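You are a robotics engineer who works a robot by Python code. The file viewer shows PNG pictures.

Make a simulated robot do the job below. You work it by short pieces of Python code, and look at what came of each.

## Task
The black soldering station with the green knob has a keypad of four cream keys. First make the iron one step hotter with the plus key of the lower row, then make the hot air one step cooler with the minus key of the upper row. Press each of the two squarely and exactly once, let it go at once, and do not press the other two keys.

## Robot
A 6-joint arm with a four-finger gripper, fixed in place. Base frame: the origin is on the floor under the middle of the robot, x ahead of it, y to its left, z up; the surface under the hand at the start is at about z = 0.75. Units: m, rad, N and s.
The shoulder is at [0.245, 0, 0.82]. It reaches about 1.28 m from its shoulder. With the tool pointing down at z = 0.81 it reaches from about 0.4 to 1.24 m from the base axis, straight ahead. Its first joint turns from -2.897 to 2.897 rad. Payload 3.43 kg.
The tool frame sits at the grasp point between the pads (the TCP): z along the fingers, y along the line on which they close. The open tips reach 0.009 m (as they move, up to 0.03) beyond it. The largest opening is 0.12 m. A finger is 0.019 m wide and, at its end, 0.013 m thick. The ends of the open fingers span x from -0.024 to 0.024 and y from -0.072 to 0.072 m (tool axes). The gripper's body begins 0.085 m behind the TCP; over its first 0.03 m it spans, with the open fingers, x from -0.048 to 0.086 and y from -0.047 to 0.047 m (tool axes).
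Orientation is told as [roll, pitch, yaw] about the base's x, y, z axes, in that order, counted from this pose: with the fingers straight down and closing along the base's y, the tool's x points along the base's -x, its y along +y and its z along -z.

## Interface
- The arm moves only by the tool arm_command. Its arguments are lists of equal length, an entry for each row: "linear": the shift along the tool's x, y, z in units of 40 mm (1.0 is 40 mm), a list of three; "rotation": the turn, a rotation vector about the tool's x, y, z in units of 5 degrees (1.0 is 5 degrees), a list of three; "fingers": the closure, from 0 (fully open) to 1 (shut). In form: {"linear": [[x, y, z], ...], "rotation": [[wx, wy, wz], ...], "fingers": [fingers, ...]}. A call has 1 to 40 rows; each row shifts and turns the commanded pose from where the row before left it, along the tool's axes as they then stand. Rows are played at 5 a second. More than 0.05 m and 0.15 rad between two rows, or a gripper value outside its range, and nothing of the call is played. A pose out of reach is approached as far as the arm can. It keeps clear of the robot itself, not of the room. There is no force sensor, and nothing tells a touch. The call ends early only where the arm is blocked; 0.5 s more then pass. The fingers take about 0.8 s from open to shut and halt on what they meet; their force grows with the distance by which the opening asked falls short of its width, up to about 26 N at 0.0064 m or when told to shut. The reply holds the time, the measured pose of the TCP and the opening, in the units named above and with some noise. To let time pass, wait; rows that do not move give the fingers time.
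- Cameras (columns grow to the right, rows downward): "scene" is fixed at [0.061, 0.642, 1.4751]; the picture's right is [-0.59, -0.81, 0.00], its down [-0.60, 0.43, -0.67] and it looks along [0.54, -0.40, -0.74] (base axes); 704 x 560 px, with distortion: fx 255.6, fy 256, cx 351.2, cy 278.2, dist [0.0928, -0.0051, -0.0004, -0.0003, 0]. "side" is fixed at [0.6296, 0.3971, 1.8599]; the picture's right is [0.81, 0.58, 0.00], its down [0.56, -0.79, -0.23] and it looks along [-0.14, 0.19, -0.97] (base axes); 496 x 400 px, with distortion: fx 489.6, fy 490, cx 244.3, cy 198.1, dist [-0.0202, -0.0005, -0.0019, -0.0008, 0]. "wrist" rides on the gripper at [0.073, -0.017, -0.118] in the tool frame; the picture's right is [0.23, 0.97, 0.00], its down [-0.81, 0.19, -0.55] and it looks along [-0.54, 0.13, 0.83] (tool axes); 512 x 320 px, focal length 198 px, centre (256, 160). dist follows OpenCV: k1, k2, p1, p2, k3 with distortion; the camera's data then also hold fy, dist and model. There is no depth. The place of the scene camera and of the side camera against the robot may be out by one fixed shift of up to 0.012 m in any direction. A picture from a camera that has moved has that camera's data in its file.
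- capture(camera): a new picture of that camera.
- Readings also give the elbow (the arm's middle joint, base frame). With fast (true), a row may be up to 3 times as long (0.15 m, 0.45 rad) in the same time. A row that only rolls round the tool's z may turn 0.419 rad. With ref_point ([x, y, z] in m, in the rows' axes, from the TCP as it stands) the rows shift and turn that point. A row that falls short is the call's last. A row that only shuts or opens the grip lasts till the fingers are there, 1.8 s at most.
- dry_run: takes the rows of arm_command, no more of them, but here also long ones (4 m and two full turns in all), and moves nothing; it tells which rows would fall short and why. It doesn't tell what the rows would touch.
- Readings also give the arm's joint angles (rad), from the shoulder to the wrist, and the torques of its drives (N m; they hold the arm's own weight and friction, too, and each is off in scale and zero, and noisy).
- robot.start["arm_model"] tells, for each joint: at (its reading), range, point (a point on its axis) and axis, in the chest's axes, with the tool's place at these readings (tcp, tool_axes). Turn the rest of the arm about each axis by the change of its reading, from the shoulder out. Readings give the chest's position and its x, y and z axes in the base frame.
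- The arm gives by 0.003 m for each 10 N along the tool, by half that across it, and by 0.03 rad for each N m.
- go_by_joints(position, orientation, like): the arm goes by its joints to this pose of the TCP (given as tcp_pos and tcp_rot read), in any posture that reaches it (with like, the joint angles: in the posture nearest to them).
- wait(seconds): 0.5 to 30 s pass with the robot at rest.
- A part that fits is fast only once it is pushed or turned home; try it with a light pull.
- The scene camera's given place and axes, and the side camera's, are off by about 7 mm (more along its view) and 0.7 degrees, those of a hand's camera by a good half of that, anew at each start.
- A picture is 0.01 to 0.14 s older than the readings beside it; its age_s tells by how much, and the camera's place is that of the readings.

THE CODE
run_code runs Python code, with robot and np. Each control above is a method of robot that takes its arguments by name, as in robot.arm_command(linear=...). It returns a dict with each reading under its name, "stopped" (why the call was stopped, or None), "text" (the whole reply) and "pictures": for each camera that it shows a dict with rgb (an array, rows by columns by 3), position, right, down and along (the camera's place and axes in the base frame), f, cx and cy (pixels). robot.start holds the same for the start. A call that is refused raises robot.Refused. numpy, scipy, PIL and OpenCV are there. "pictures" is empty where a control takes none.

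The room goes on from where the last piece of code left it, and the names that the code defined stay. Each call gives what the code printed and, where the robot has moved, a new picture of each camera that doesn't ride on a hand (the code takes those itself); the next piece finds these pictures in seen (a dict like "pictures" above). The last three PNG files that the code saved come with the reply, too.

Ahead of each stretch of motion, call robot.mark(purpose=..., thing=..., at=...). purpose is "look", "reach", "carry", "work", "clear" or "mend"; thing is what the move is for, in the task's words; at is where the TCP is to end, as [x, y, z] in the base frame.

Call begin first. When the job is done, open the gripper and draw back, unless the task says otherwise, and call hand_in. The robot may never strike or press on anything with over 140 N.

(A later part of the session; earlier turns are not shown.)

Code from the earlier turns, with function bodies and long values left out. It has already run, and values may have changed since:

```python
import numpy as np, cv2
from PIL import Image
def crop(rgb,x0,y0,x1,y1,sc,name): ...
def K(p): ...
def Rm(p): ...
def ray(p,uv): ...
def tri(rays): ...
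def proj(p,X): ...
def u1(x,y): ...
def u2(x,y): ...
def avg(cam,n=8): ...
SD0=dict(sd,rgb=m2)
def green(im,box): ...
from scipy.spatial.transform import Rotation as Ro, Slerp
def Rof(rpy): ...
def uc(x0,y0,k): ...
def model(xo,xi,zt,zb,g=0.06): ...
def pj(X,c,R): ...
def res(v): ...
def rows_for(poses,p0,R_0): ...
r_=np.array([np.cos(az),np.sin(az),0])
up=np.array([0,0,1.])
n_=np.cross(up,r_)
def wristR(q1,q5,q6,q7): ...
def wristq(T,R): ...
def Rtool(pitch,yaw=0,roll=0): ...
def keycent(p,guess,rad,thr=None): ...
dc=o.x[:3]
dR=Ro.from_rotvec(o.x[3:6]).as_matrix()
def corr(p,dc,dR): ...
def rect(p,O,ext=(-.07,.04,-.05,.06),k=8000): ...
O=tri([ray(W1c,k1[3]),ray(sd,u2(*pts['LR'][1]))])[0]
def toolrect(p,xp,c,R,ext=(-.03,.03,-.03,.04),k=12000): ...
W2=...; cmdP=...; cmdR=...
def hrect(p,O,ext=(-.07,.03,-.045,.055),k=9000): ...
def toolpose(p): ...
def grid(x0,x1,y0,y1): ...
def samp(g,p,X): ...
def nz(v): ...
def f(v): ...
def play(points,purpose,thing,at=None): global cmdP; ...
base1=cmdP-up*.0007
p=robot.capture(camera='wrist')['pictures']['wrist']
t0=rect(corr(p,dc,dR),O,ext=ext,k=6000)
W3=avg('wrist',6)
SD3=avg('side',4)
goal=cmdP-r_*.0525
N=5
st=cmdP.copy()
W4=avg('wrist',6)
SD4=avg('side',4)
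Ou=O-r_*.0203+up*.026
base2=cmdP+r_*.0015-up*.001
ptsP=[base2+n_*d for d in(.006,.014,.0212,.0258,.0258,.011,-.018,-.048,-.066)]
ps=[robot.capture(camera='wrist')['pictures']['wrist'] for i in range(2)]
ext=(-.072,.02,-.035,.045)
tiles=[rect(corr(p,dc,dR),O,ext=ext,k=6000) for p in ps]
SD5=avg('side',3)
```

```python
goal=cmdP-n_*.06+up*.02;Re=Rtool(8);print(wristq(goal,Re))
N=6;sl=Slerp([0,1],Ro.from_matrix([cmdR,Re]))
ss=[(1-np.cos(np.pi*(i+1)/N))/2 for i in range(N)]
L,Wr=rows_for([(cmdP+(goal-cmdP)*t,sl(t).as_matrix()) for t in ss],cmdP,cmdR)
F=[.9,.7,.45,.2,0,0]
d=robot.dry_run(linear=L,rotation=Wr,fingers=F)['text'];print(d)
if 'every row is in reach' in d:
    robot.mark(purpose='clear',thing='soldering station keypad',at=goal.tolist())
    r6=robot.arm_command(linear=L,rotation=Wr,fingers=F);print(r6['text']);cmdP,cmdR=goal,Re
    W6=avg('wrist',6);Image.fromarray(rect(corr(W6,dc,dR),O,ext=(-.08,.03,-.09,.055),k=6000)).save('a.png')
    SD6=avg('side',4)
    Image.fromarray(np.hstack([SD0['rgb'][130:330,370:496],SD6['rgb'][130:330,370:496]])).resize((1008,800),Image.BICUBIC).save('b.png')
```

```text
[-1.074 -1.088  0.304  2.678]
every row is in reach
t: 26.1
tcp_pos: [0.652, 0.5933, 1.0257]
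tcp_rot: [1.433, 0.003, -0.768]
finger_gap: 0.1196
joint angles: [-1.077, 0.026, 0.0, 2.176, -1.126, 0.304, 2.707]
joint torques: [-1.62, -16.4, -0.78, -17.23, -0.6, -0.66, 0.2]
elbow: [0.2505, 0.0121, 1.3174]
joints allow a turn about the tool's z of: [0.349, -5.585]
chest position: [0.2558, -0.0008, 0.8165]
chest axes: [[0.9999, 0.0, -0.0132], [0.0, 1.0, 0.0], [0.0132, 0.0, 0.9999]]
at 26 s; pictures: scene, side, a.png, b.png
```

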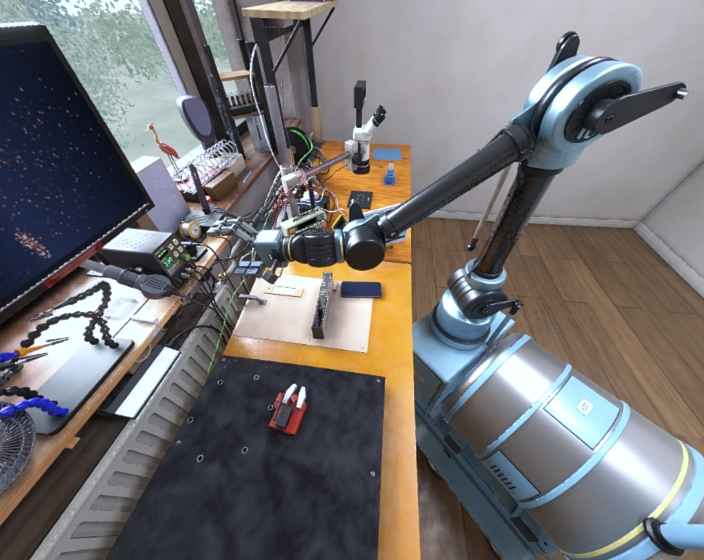

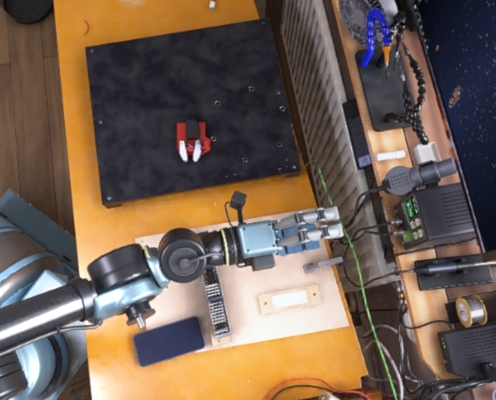

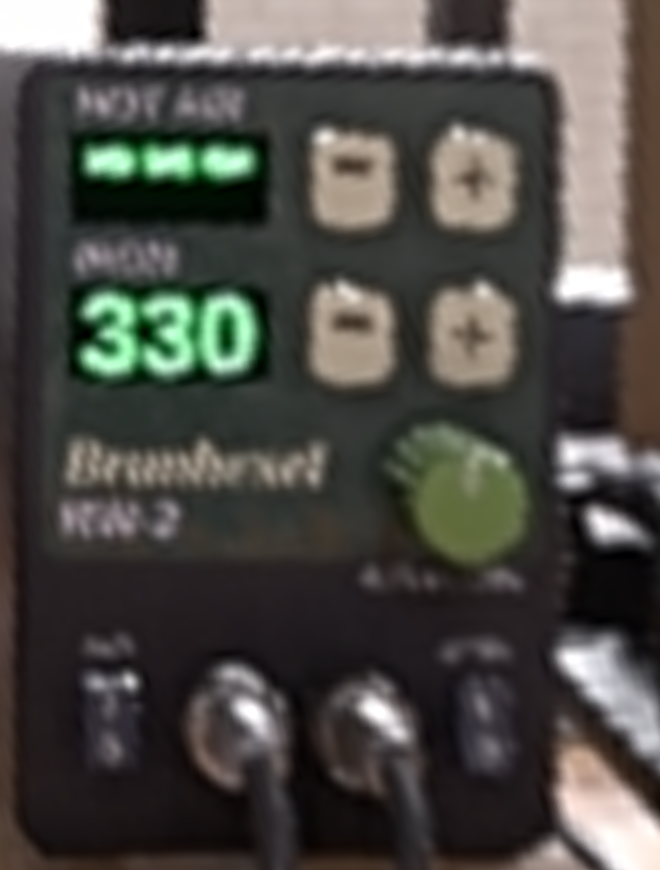

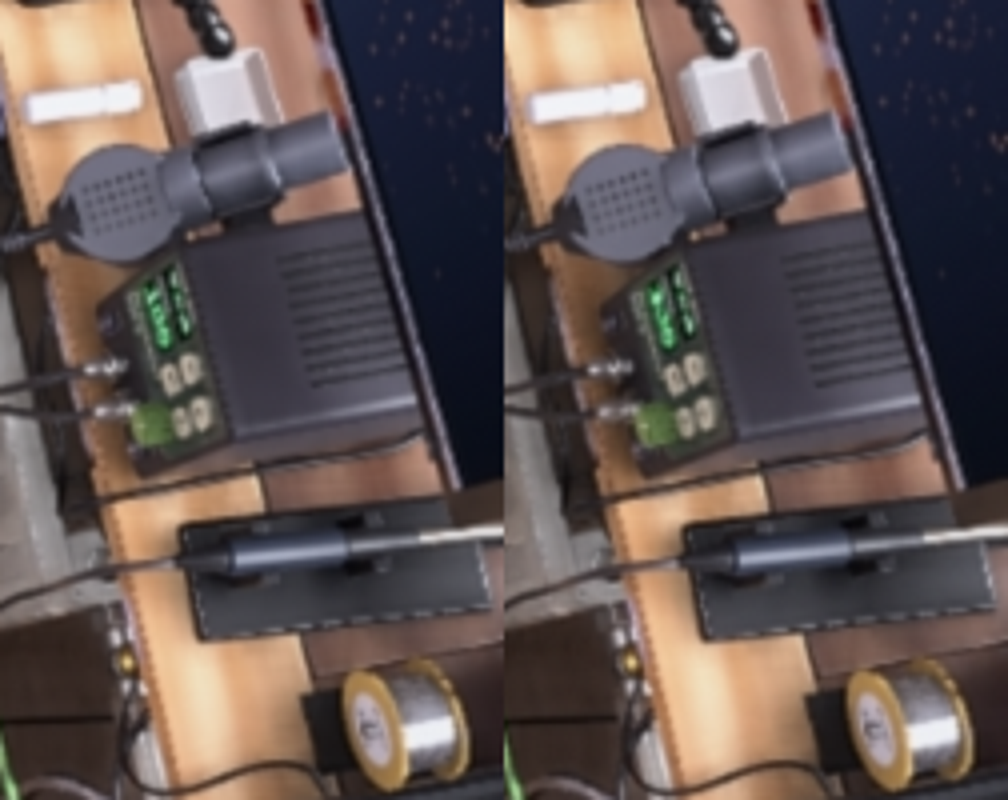

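Request:
hand_in()

```text
Handed in.
```

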